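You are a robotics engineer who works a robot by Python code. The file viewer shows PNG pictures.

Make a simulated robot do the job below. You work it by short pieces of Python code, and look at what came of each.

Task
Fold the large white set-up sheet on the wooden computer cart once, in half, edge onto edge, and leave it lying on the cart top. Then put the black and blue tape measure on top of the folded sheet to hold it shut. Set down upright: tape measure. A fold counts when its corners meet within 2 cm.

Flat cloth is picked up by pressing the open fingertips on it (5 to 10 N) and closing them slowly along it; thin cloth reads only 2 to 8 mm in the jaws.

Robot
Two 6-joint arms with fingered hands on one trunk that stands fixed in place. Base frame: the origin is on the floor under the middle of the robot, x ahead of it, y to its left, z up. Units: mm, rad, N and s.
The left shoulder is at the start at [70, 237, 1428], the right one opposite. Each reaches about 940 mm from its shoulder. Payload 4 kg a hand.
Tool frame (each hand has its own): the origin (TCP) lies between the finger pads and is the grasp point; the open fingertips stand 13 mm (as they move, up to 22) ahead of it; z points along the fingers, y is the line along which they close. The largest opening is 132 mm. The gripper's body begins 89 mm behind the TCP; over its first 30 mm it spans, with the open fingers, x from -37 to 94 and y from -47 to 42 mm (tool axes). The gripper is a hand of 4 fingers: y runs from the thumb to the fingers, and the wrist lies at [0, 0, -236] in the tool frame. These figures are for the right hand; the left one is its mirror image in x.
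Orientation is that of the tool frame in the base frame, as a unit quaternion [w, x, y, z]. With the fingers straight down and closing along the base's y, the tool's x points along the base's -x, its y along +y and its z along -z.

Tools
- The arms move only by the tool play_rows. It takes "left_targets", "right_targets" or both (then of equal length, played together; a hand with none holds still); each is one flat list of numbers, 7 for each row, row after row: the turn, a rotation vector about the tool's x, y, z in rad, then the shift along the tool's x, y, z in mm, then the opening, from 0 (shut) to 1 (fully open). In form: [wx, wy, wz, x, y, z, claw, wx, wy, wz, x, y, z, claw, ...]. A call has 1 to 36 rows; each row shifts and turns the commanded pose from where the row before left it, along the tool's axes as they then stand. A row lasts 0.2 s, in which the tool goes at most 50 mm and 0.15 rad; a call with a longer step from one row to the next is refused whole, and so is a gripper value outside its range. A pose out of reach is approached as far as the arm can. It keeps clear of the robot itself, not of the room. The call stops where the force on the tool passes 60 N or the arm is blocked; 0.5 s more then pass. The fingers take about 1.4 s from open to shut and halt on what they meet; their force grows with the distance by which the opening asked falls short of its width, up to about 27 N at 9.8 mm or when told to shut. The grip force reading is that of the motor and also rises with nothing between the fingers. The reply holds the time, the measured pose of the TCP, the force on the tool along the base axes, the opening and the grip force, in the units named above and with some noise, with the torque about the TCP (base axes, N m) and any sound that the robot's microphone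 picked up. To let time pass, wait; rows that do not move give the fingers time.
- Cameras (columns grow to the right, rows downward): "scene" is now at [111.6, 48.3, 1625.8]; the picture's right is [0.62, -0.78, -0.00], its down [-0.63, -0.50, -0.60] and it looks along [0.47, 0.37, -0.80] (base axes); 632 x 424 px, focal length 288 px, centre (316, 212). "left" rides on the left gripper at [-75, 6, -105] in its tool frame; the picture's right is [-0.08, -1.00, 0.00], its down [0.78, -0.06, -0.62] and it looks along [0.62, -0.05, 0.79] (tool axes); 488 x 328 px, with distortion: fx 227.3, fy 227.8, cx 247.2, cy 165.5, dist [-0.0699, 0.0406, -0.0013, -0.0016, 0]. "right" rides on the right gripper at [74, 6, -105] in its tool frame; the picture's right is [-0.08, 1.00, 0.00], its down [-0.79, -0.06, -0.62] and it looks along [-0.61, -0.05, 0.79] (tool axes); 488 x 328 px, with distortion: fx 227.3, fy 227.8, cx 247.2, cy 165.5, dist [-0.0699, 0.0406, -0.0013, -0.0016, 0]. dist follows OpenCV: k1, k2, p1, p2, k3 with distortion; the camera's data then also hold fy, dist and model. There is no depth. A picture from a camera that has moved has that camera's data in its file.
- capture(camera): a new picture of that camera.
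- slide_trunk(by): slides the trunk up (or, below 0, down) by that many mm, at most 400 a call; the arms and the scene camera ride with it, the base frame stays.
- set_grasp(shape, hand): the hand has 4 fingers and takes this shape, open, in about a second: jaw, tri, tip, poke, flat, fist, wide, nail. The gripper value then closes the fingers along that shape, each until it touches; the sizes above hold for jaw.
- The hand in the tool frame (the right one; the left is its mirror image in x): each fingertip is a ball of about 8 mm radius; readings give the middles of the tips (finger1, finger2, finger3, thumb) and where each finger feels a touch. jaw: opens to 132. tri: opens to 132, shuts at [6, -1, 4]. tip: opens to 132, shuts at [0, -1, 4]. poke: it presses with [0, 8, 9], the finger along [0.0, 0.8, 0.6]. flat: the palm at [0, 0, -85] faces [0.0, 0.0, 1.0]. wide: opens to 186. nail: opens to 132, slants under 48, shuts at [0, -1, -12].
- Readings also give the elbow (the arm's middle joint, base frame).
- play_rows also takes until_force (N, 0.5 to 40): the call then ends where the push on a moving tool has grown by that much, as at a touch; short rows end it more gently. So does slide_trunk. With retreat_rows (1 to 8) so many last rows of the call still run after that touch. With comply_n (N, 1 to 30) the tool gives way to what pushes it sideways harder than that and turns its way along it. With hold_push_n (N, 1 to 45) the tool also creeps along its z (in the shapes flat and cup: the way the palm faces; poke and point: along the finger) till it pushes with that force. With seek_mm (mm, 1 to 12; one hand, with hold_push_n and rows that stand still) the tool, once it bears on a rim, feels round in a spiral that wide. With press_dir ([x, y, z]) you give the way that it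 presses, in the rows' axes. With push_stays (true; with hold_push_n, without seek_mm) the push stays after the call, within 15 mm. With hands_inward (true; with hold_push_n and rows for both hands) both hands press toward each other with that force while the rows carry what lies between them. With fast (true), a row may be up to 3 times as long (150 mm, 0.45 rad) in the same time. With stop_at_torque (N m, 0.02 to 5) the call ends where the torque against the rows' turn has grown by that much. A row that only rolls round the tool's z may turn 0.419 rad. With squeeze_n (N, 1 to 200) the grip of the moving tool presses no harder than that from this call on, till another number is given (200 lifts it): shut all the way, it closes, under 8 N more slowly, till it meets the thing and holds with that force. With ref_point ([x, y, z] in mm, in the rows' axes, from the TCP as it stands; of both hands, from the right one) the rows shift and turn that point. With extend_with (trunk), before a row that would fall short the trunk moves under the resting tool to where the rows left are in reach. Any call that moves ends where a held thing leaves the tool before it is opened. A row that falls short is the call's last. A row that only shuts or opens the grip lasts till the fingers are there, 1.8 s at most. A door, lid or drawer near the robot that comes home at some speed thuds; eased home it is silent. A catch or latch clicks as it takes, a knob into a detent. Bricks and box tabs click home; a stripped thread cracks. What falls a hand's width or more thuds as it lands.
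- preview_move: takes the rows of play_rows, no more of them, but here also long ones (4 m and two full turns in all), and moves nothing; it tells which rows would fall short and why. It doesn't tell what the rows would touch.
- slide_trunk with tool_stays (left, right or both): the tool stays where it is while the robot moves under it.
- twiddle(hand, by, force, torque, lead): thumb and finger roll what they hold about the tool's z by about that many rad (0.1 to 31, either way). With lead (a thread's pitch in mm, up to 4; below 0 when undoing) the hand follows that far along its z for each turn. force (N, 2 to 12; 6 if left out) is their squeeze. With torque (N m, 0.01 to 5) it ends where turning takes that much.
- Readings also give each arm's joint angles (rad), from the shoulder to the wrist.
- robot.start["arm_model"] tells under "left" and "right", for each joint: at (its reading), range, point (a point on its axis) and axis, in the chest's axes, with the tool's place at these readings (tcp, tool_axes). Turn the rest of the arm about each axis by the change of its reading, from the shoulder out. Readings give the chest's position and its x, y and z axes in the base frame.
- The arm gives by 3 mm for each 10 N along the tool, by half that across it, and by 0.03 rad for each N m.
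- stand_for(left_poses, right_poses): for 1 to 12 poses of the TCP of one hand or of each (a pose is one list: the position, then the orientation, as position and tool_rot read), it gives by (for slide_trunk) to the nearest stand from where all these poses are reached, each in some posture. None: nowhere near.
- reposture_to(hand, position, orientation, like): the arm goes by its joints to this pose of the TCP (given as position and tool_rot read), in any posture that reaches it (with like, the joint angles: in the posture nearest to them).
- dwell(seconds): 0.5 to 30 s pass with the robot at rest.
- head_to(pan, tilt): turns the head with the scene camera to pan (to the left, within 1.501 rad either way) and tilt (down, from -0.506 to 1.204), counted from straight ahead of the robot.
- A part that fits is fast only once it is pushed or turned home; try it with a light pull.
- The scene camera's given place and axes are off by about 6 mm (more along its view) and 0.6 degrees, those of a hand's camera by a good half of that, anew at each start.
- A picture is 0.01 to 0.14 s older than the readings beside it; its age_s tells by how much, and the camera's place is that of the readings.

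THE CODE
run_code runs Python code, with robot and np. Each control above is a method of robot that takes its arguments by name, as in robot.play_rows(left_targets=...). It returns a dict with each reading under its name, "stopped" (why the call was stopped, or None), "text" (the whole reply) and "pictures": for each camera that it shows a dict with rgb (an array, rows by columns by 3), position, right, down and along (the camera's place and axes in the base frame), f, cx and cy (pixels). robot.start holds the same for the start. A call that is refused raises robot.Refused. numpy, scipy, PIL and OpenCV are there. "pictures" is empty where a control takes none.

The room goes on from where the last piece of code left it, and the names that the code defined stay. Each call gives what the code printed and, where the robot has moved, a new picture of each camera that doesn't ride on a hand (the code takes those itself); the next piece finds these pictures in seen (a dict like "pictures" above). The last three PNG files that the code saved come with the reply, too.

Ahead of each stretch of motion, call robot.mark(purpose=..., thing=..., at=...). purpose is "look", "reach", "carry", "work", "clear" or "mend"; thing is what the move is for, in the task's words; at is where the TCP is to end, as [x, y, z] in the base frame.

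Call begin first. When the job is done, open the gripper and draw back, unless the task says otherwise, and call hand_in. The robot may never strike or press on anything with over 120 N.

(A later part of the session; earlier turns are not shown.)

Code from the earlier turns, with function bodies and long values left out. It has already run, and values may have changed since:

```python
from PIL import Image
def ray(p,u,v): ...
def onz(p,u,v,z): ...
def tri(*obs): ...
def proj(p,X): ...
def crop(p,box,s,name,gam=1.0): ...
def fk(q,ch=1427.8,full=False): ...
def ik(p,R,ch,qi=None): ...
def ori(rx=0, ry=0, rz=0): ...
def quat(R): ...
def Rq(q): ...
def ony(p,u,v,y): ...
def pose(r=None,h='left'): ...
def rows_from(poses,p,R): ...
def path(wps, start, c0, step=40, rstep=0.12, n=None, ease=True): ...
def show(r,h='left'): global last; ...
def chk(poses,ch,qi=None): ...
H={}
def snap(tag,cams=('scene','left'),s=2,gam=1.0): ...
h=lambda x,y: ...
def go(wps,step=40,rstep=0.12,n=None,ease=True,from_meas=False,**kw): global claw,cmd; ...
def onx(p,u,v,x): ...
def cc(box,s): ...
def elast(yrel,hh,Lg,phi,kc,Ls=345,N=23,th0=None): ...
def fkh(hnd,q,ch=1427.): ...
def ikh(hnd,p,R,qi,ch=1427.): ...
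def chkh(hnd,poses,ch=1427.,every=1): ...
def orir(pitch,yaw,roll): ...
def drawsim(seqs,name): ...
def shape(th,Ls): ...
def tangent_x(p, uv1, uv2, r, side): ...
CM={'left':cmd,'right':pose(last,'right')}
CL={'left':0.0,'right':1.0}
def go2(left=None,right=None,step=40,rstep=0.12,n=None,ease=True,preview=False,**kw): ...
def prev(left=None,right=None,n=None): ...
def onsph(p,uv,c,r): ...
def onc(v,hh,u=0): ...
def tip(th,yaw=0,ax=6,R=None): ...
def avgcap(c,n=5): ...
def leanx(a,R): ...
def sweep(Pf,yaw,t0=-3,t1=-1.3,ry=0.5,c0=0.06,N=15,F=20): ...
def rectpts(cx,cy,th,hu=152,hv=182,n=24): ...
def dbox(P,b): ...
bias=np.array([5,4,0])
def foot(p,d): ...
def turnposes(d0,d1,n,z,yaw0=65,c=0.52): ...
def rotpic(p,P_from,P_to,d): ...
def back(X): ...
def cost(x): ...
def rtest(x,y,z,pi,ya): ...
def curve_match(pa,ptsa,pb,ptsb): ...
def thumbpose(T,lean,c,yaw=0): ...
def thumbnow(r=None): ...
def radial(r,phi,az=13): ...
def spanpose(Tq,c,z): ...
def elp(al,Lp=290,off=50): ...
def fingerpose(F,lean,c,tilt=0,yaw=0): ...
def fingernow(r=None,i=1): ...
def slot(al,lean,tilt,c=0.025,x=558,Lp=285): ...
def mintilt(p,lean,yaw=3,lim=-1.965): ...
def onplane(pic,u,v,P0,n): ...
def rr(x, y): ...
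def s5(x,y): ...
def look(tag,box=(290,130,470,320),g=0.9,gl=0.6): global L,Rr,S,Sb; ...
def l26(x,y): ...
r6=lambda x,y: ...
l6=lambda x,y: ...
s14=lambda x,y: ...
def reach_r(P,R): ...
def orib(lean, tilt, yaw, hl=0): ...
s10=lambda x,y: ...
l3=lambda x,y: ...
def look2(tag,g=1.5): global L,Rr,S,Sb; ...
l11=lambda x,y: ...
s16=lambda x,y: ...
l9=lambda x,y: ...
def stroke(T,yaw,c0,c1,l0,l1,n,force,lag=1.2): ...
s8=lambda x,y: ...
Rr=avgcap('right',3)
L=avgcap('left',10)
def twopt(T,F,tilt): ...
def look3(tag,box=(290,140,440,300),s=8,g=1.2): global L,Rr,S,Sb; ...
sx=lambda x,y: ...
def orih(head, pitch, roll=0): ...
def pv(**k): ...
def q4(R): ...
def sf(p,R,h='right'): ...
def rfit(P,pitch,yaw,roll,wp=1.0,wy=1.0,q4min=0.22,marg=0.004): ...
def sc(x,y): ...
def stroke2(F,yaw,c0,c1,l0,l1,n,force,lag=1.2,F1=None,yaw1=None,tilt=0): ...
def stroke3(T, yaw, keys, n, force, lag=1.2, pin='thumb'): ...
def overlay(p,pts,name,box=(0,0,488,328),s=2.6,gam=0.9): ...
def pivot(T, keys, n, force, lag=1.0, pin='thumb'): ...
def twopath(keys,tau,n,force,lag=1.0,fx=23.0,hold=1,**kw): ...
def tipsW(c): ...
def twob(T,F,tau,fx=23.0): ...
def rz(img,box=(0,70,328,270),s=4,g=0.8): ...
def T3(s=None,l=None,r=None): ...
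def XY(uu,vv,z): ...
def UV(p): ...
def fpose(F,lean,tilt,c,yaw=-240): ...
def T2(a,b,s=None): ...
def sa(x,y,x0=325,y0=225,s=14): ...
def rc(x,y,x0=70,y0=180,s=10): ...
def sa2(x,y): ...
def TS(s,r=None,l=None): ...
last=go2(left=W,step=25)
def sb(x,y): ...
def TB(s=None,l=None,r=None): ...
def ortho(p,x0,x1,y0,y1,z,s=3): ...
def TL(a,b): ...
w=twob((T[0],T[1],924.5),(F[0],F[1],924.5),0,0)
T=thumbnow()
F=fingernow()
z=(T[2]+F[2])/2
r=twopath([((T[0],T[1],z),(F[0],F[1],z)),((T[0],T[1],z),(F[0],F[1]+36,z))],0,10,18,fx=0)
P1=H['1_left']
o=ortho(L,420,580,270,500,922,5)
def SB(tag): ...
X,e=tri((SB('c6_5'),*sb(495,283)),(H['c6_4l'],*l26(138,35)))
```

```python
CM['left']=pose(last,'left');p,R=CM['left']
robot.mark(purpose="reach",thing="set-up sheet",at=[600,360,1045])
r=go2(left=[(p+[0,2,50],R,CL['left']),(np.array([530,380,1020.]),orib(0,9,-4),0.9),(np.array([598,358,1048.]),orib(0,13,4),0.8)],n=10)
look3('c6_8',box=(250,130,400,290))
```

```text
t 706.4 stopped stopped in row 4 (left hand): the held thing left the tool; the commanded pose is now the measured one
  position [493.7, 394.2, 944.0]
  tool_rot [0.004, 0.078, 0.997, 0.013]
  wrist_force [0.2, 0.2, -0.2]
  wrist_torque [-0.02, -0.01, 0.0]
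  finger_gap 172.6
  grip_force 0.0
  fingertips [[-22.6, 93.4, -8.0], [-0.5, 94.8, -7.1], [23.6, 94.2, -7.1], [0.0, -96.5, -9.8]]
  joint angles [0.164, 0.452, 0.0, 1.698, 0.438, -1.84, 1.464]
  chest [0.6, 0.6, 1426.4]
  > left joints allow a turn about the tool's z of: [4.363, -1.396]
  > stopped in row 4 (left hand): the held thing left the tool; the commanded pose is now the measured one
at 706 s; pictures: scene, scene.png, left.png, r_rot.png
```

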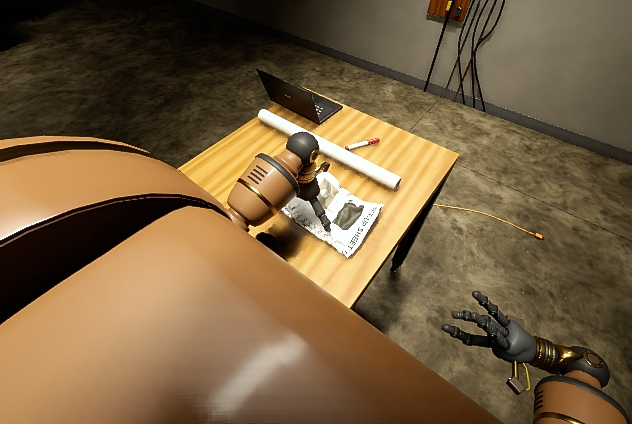

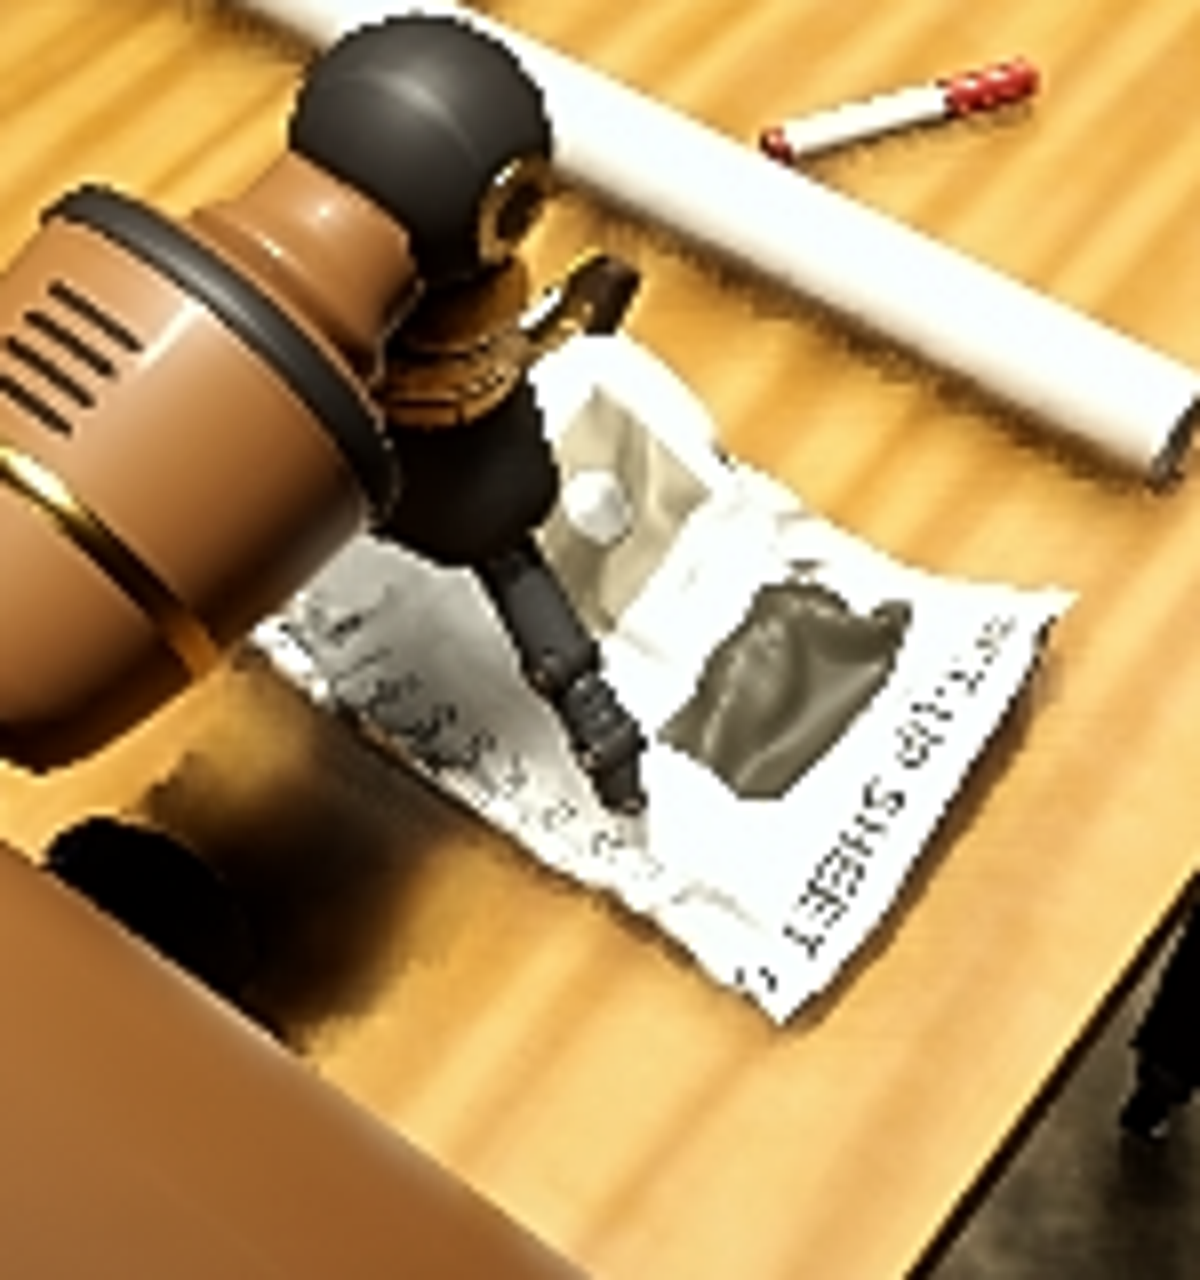

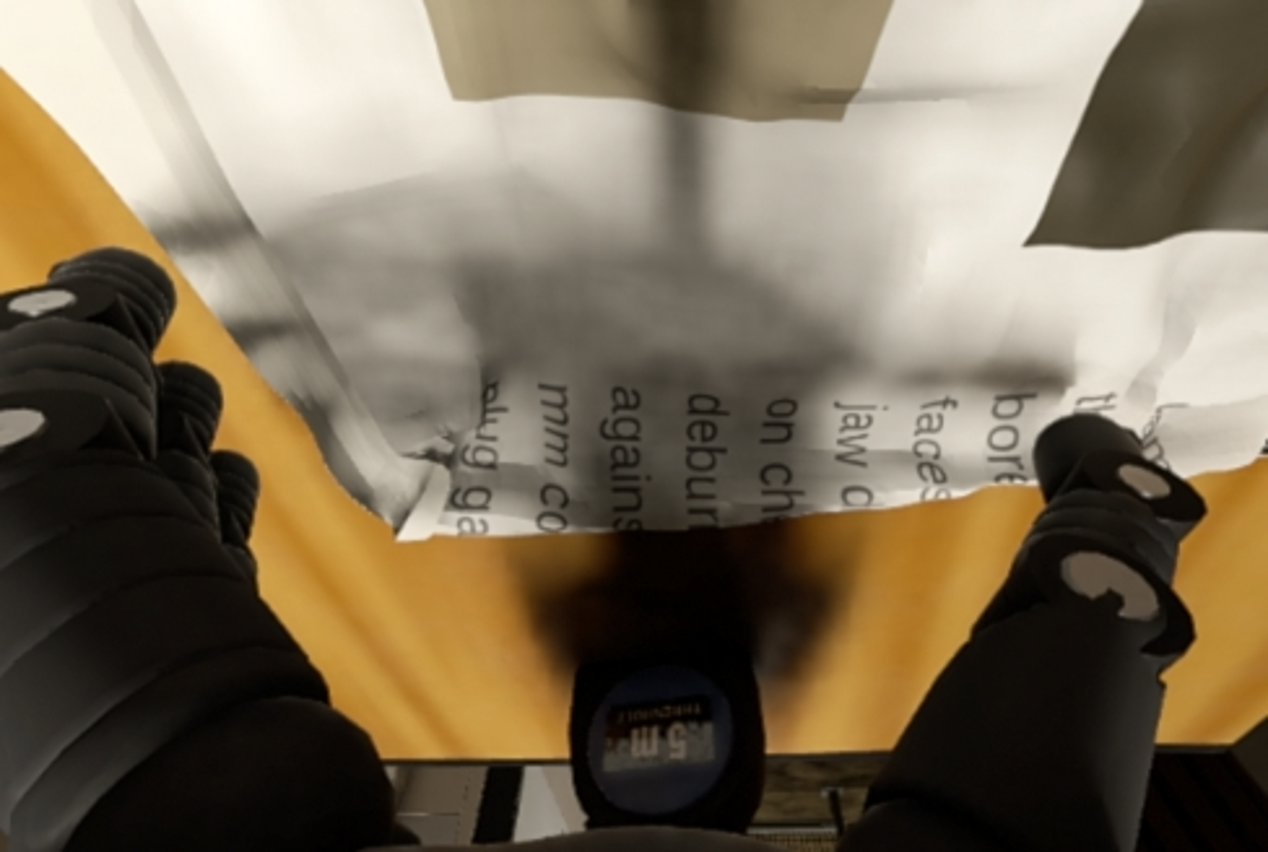

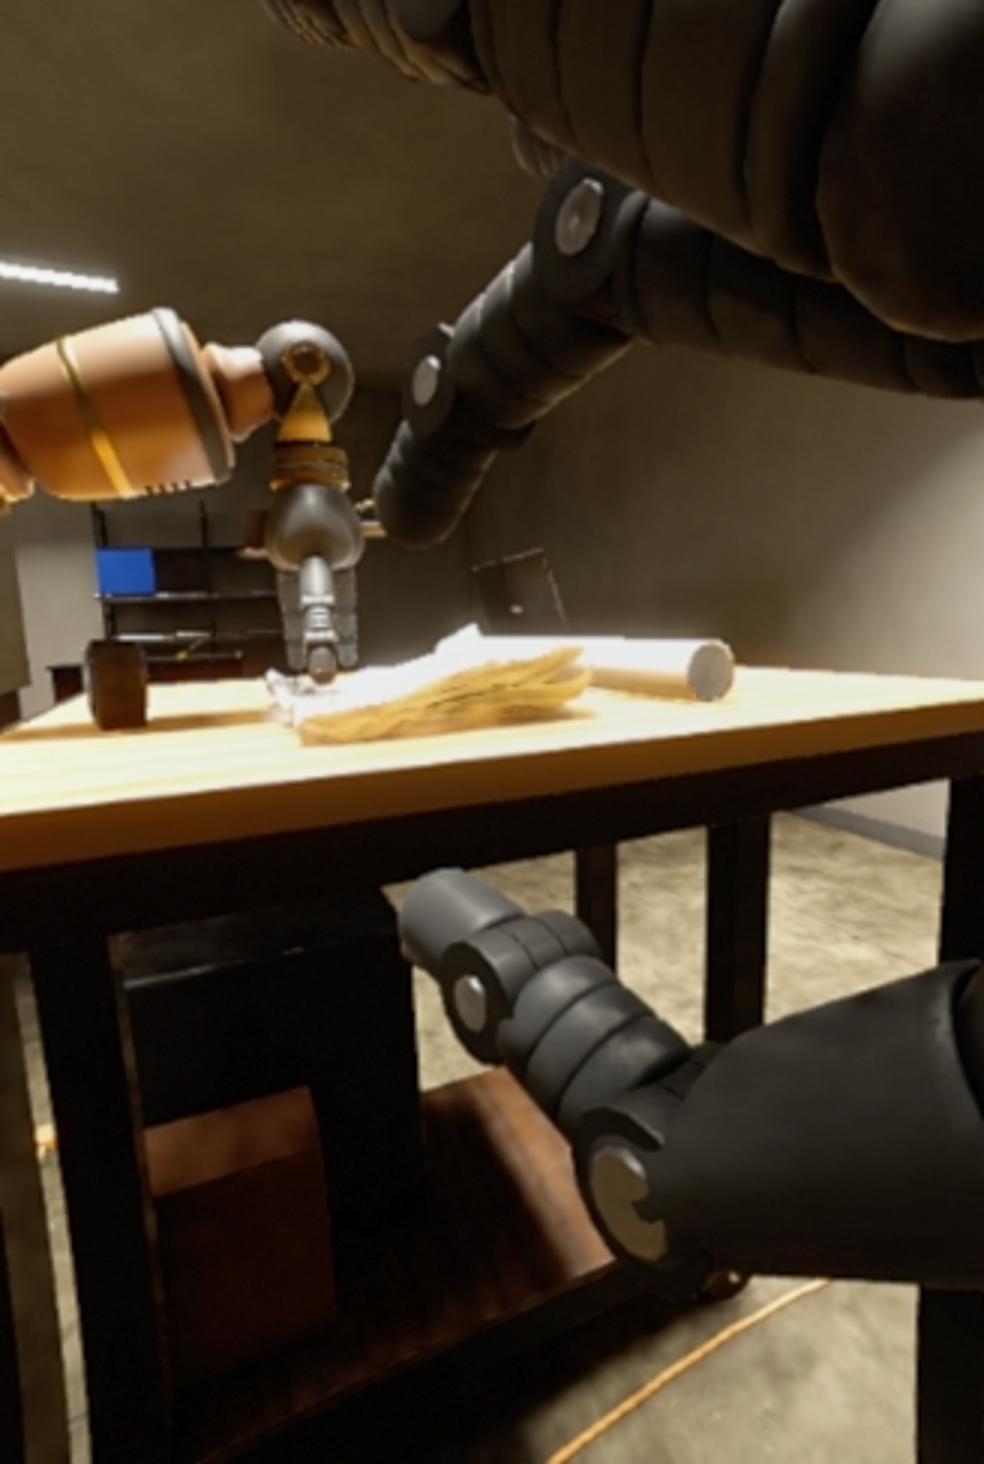

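```python
CM['left']=pose(last,'left');p,R=CM['left'];CL['left']=0.93
r=go2(left=[(np.array([520,385,1005.]),orib(0,8,-5),0.9),(np.array([598,358,1048.]),orib(0,13,4),0.8)],n=8)
look3('c6_9',box=(250,130,400,290))
```

```text
t 708.5 stopped None
  position [596.9, 357.2, 1049.5]
  tool_rot [0.112, -0.032, 0.993, -0.005]
  wrist_force [-0.5, 0.5, 0.4]
  wrist_torque [-0.01, 0.01, 0.02]
  finger_gap 151.8
  grip_force 0.0
  fingertips [[-23.3, 83.1, 0.3], [-0.2, 82.9, -0.1], [22.8, 82.4, 0.4], [0.3, -81.7, -0.5]]
  joint angles [0.415, 0.354, 0.0, 1.693, 0.367, -1.874, 1.681]
  chest [0.5, 0.3, 1426.4]
  > left joints allow a turn about the tool's z of: [4.538, -1.222]
at 708 s; pictures: scene, scene.png, left.png, r_rot.png
```

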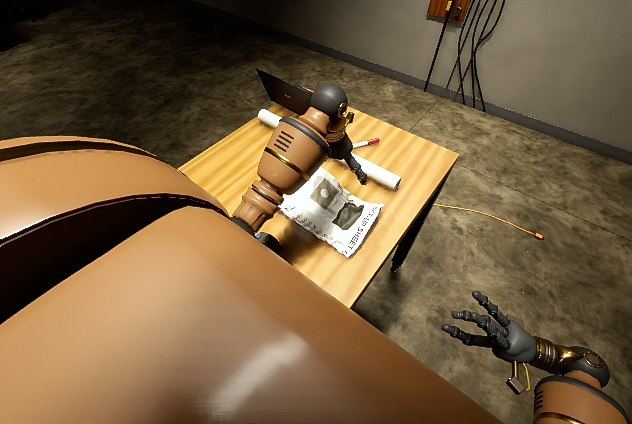

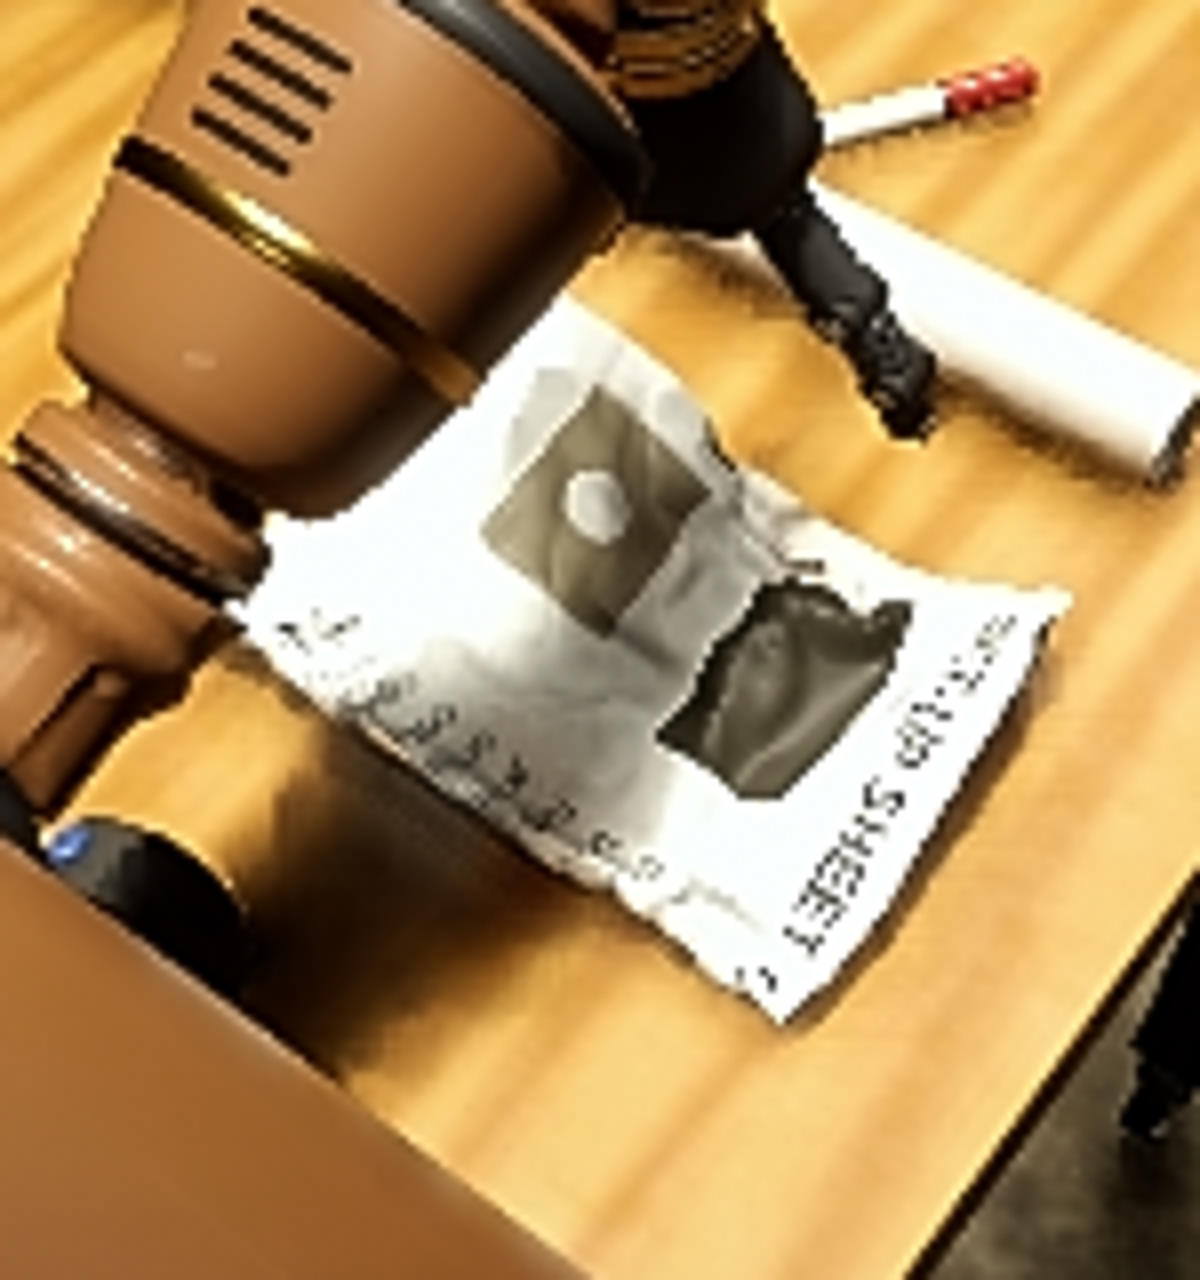

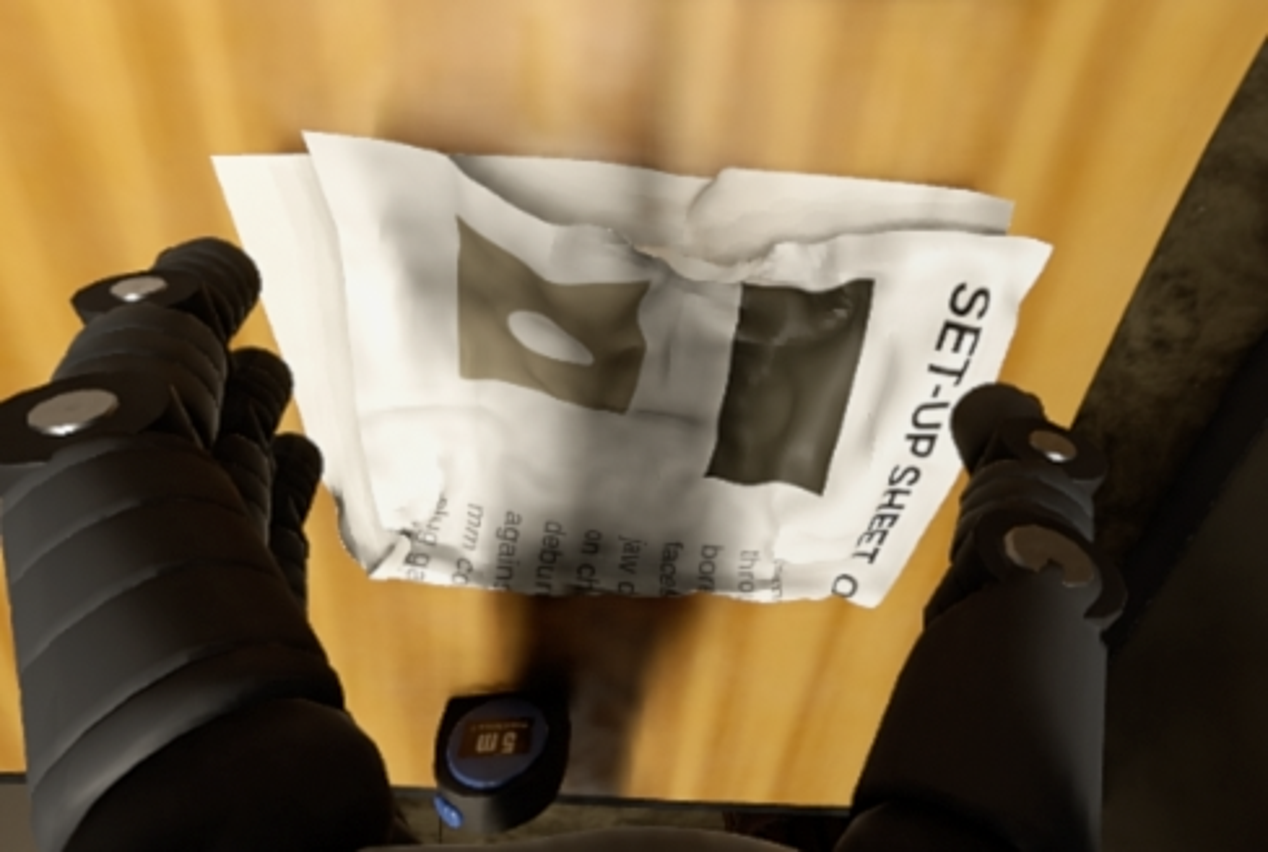

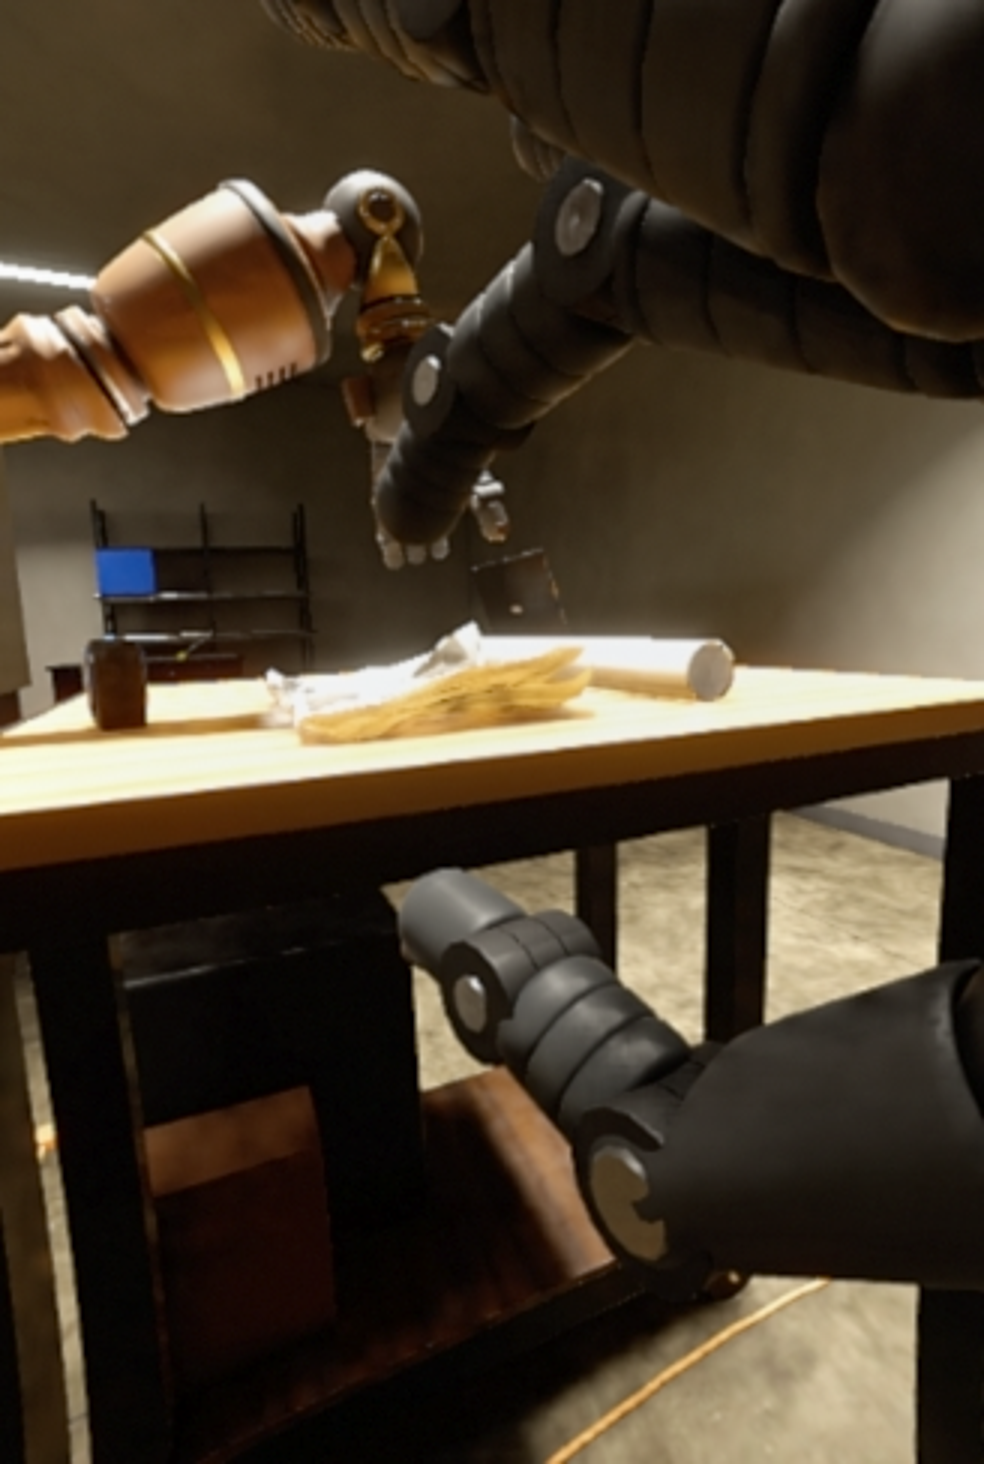

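```python
print(L['position'])
print('Afar',TB(l=(303,131),r=(472,622)))
print('Anear',TB(l=(1053,245),r=(583,647)),'Bnear',TB(l=(1014,201),r=(591,672)))
print('lrA',TB(s=(597,384),l=(458,213)),'lrB',TB(s=(478,530),l=(459,378)),'lrC',TB(s=(712,490),l=(651,280)),'lrD',TB(s=(607,640),l=(627,414)))
print('drA',TB(s=(765,585),l=(741,283)),'drC',TB(s=(912,602),l=(875,279)),'kink',TB(s=(822,517),l=(723,167)))
for nm,uv in dict(Bfar=(212,157),B1=(560,159),B2=(660,172),B3=(712,178),B4=(723,167),B5=(800,174),B6=(900,183),A1=(560,225),A2=(630,242),A3=(700,260),A4=(780,245),A5=(860,235),Ae1=(343,240),Ae2=(356,400)).items():
    print(nm,[onz(L,*l26(*uv),z).round(0)[:2].tolist() for z in (917,930,945,960,975)])
```

```text
[ 646.2  367.5 1167.2]
Afar (array([644., 452., 989.]), array([2.9, 2.9]))
Anear (array([639., 219., 967.]), array([1.7, 1.7])) Bnear (array([651., 227., 949.]), array([2.2, 2.2]))
lrA (array([621., 421., 956.]), array([1.3, 1.3])) lrB (array([551., 426., 928.]), array([0.8, 0.8])) lrC (array([606., 354., 954.]), array([1.6, 1.6])) lrD (array([541., 354., 925.]), array([1.7, 1.7]))
drA (array([603., 318., 926.]), array([5.8, 5.8])) drC (array([617., 267., 943.]), array([1.6, 1.6])) kink (array([648., 328., 918.]), array([0.2, 0.2]))
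Bfar [[625.0, 523.0], [626.0, 515.0], [628.0, 506.0], [629.0, 497.0], [630.0, 487.0]]
B1 [[642.0, 391.0], [642.0, 390.0], [642.0, 388.0], [643.0, 387.0], [643.0, 386.0]]
B2 [[643.0, 352.0], [643.0, 353.0], [643.0, 354.0], [643.0, 355.0], [643.0, 356.0]]
B3 [[643.0, 331.0], [644.0, 333.0], [644.0, 335.0], [644.0, 338.0], [644.0, 340.0]]
B4 [[648.0, 328.0], [648.0, 330.0], [648.0, 332.0], [648.0, 335.0], [648.0, 337.0]]
B5 [[650.0, 297.0], [650.0, 300.0], [650.0, 305.0], [649.0, 309.0], [649.0, 313.0]]
B6 [[653.0, 255.0], [653.0, 261.0], [652.0, 268.0], [652.0, 275.0], [651.0, 281.0]]
A1 [[617.0, 389.0], [619.0, 388.0], [621.0, 387.0], [622.0, 385.0], [624.0, 384.0]]
A2 [[615.0, 360.0], [616.0, 361.0], [618.0, 361.0], [620.0, 361.0], [622.0, 362.0]]
A3 [[611.0, 330.0], [613.0, 332.0], [615.0, 335.0], [617.0, 337.0], [619.0, 339.0]]
A4 [[622.0, 298.0], [623.0, 302.0], [625.0, 306.0], [626.0, 310.0], [628.0, 314.0]]
A5 [[631.0, 266.0], [632.0, 271.0], [633.0, 277.0], [634.0, 283.0], [634.0, 290.0]]
Ae1 [[600.0, 476.0], [603.0, 470.0], [606.0, 464.0], [608.0, 457.0], [611.0, 451.0]]
Ae2 [[530.0, 475.0], [536.0, 469.0], [543.0, 463.0], [550.0, 456.0], [557.0, 450.0]]
at 708 s; pictures: none, as the robot has not moved
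```

```python
CM['left']=pose(last,'left')
k0=twob((632,305,1005),(592,440,1015),10,0)
k1=twob((637,311,955),(594,437,975),7,0)
k2=twob((637,311,934),(595,439,950),4,0)
k3=twob((637,311,925),(597,443,925.5),0,0)
PP=go2(left=[k0,k1,k2,k3],n=12,preview=True)
robot.mark(purpose="reach",thing="set-up sheet",at=[float(v) for v in k3[0]])
r=go2(left=[k0,k1],n=6)
print(thumbnow(),[fingernow(i=i).round(0) for i in range(3)])
look3('c6_10',box=(250,130,400,290))
```

```text
12 rows every row is in reach
left fingertips at the last pose, as now bent (base frame): [[615.0, 463.0, 929.0], [593.0, 456.0, 929.0], [571.0, 449.0, 929.0], [641.0, 300.0, 927.0]]
t 710.2 stopped None
  position [615.2, 372.0, 967.4]
  tool_rot [0.048, -0.161, 0.982, 0.09]
  wrist_force [0.6, 0.3, 0.0]
  wrist_torque [-0.01, 0.01, -0.03]
  finger_gap 119.7
  grip_force 1.8
  fingertips [[-23.1, 66.2, 6.0], [0.0, 65.8, 5.7], [22.7, 66.1, 5.3], [0.3, -66.9, 4.8]]
  joint angles [0.492, 0.197, 0.0, 1.36, -0.014, -1.777, 1.806]
  chest [0.3, 0.2, 1426.4]
  > left joints allow a turn about the tool's z of: [4.712, -1.047]
[636.95 310.48 951.88] [array([616., 442., 975.]), array([594., 434., 972.]), array([573., 428., 970.])]
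at 710 s; pictures: scene, scene.png, left.png, r_rot.png
```

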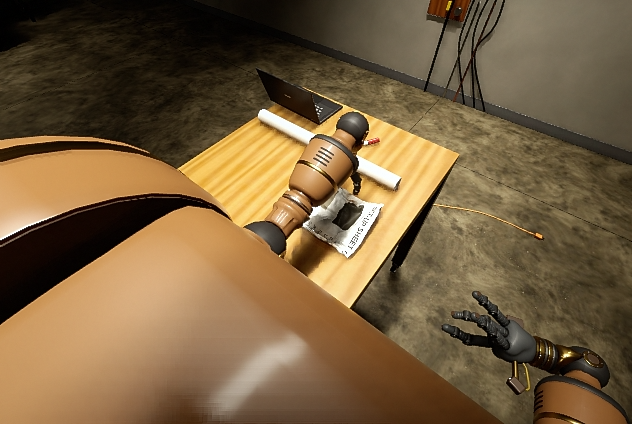

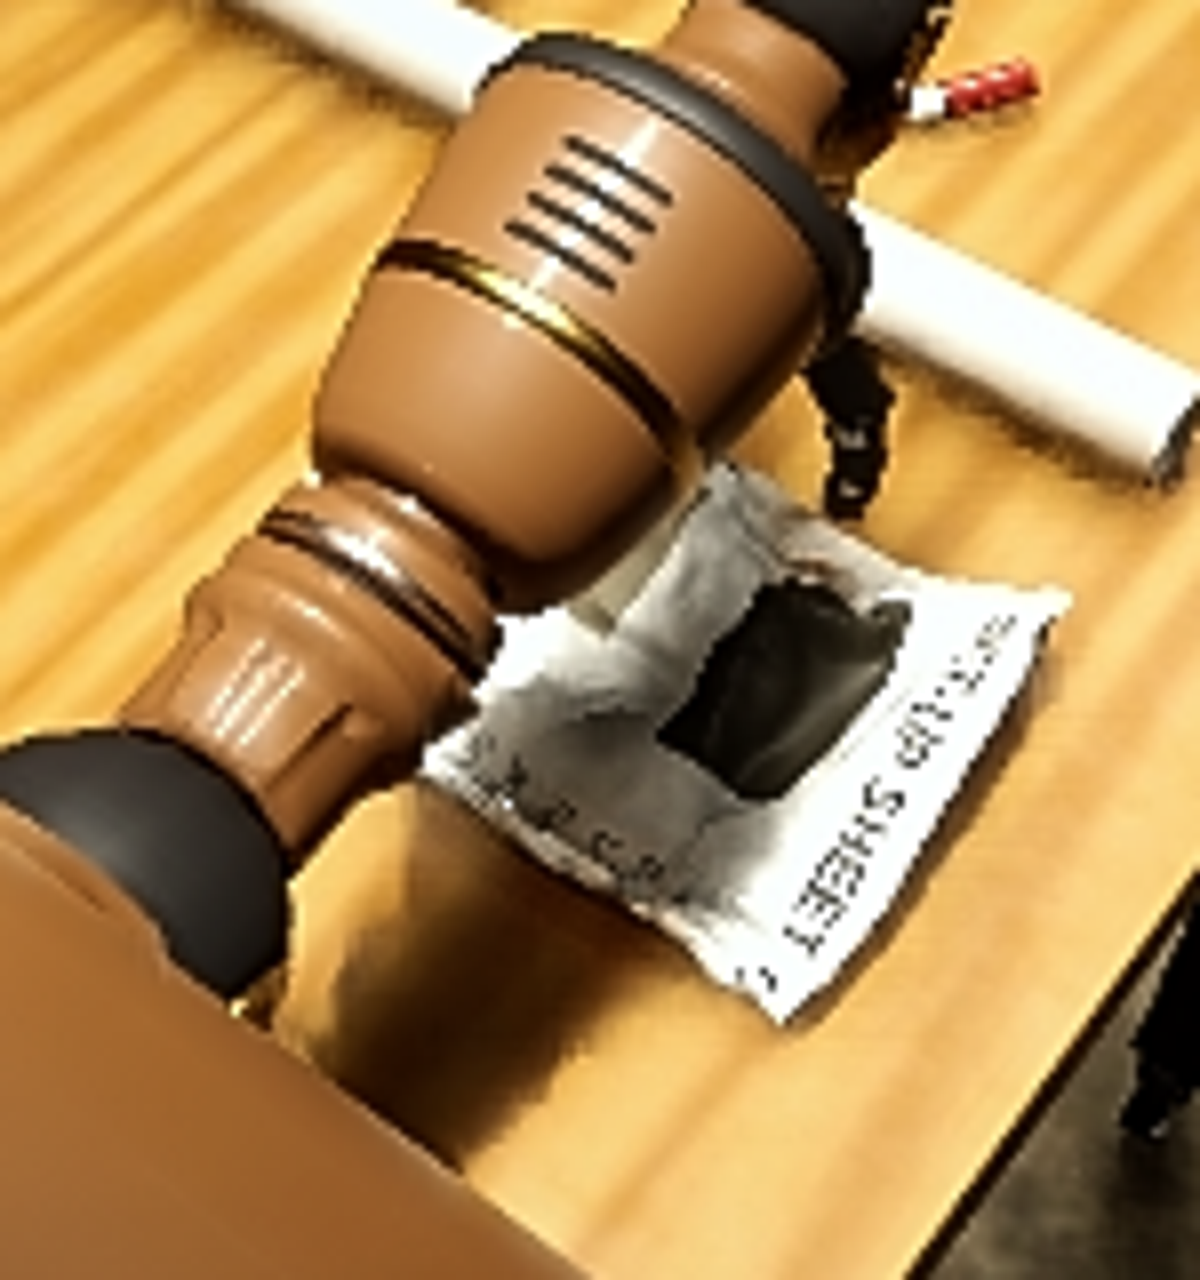

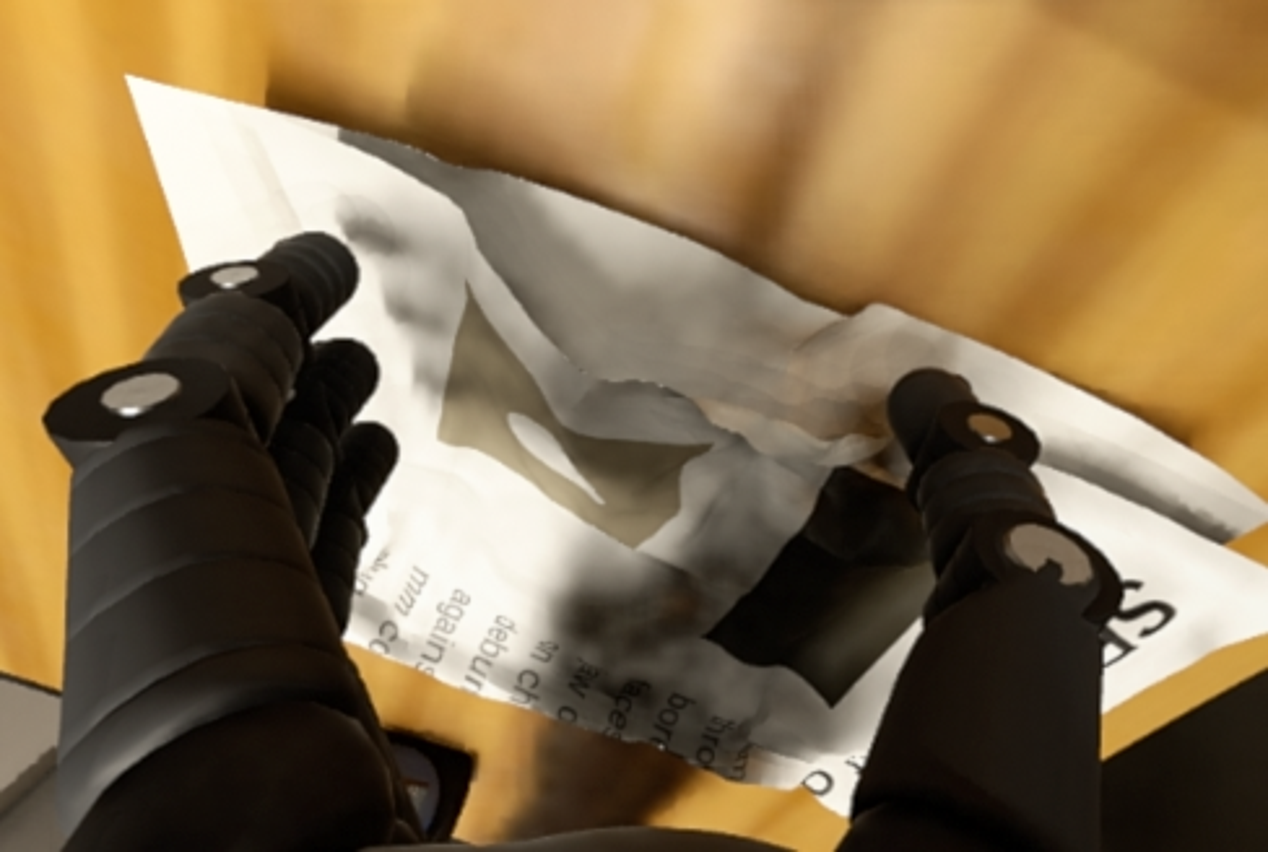

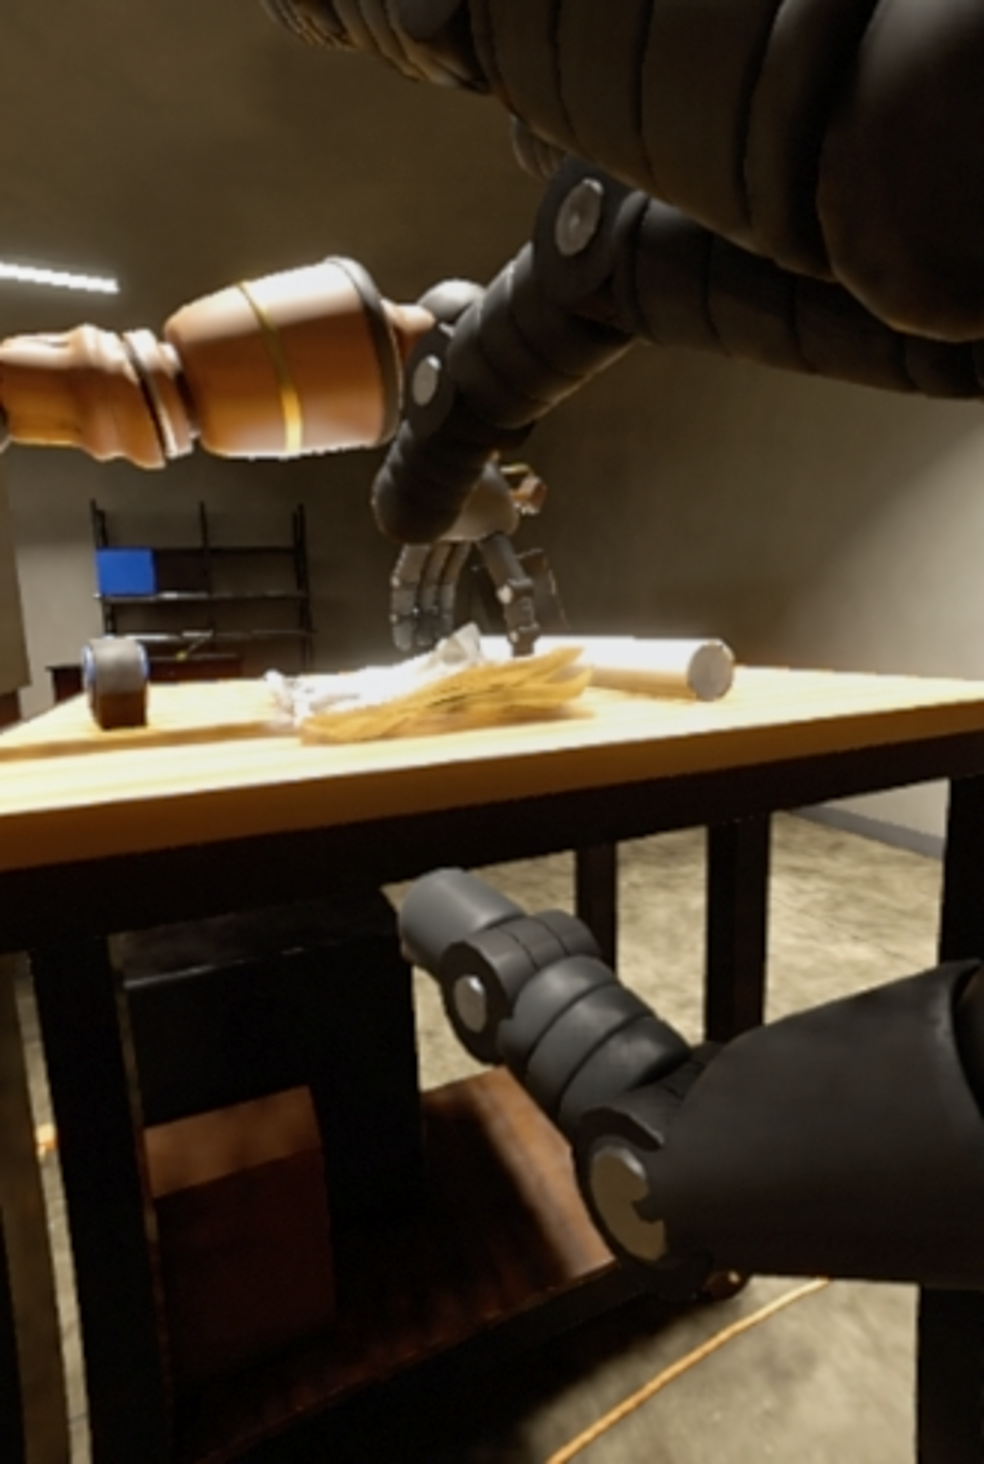

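```python
print(proj(L,[(637,311,917),(637,311,930)])*2.6)
robot.mark(purpose="work",thing="set-up sheet",at=[float(v) for v in k3[0]])
k2=twob((636,311,930),(595,439,950),4,0)
k3=twob((636,311,925),(597,443,925.5),0,0)
r=go2(left=[k2,k3],n=7)
print(thumbnow(),[fingernow(i=i).round(0) for i in range(3)])
look3('c6_11',box=(250,130,400,290))
```

```text
[[897.9  352.79]
 [908.87 371.91]]
t 712.1 stopped None
  position [617.3, 376.6, 928.4]
  tool_rot [0.001, -0.147, 0.989, 0.006]
  wrist_force [0.0, 0.3, 0.6]
  wrist_torque [-0.04, -0.07, 0.04]
  finger_gap 119.8
  grip_force 0.1
  fingertips [[-23.2, 68.3, 4.6], [-0.5, 68.3, 5.2], [23.1, 68.0, 5.0], [-0.1, -70.1, 4.4]]
  joint angles [0.546, 0.264, 0.0, 1.152, 0.215, -1.709, 1.756]
  chest [0.3, -0.6, 1427.1]
  > left joints allow a turn about the tool's z of: [4.712, -1.222]
[637.78 309.62 923.19] [array([620., 449., 925.]), array([598., 442., 924.]), array([575., 435., 924.])]
at 712 s; pictures: scene, scene.png, left.png, r_rot.png
```

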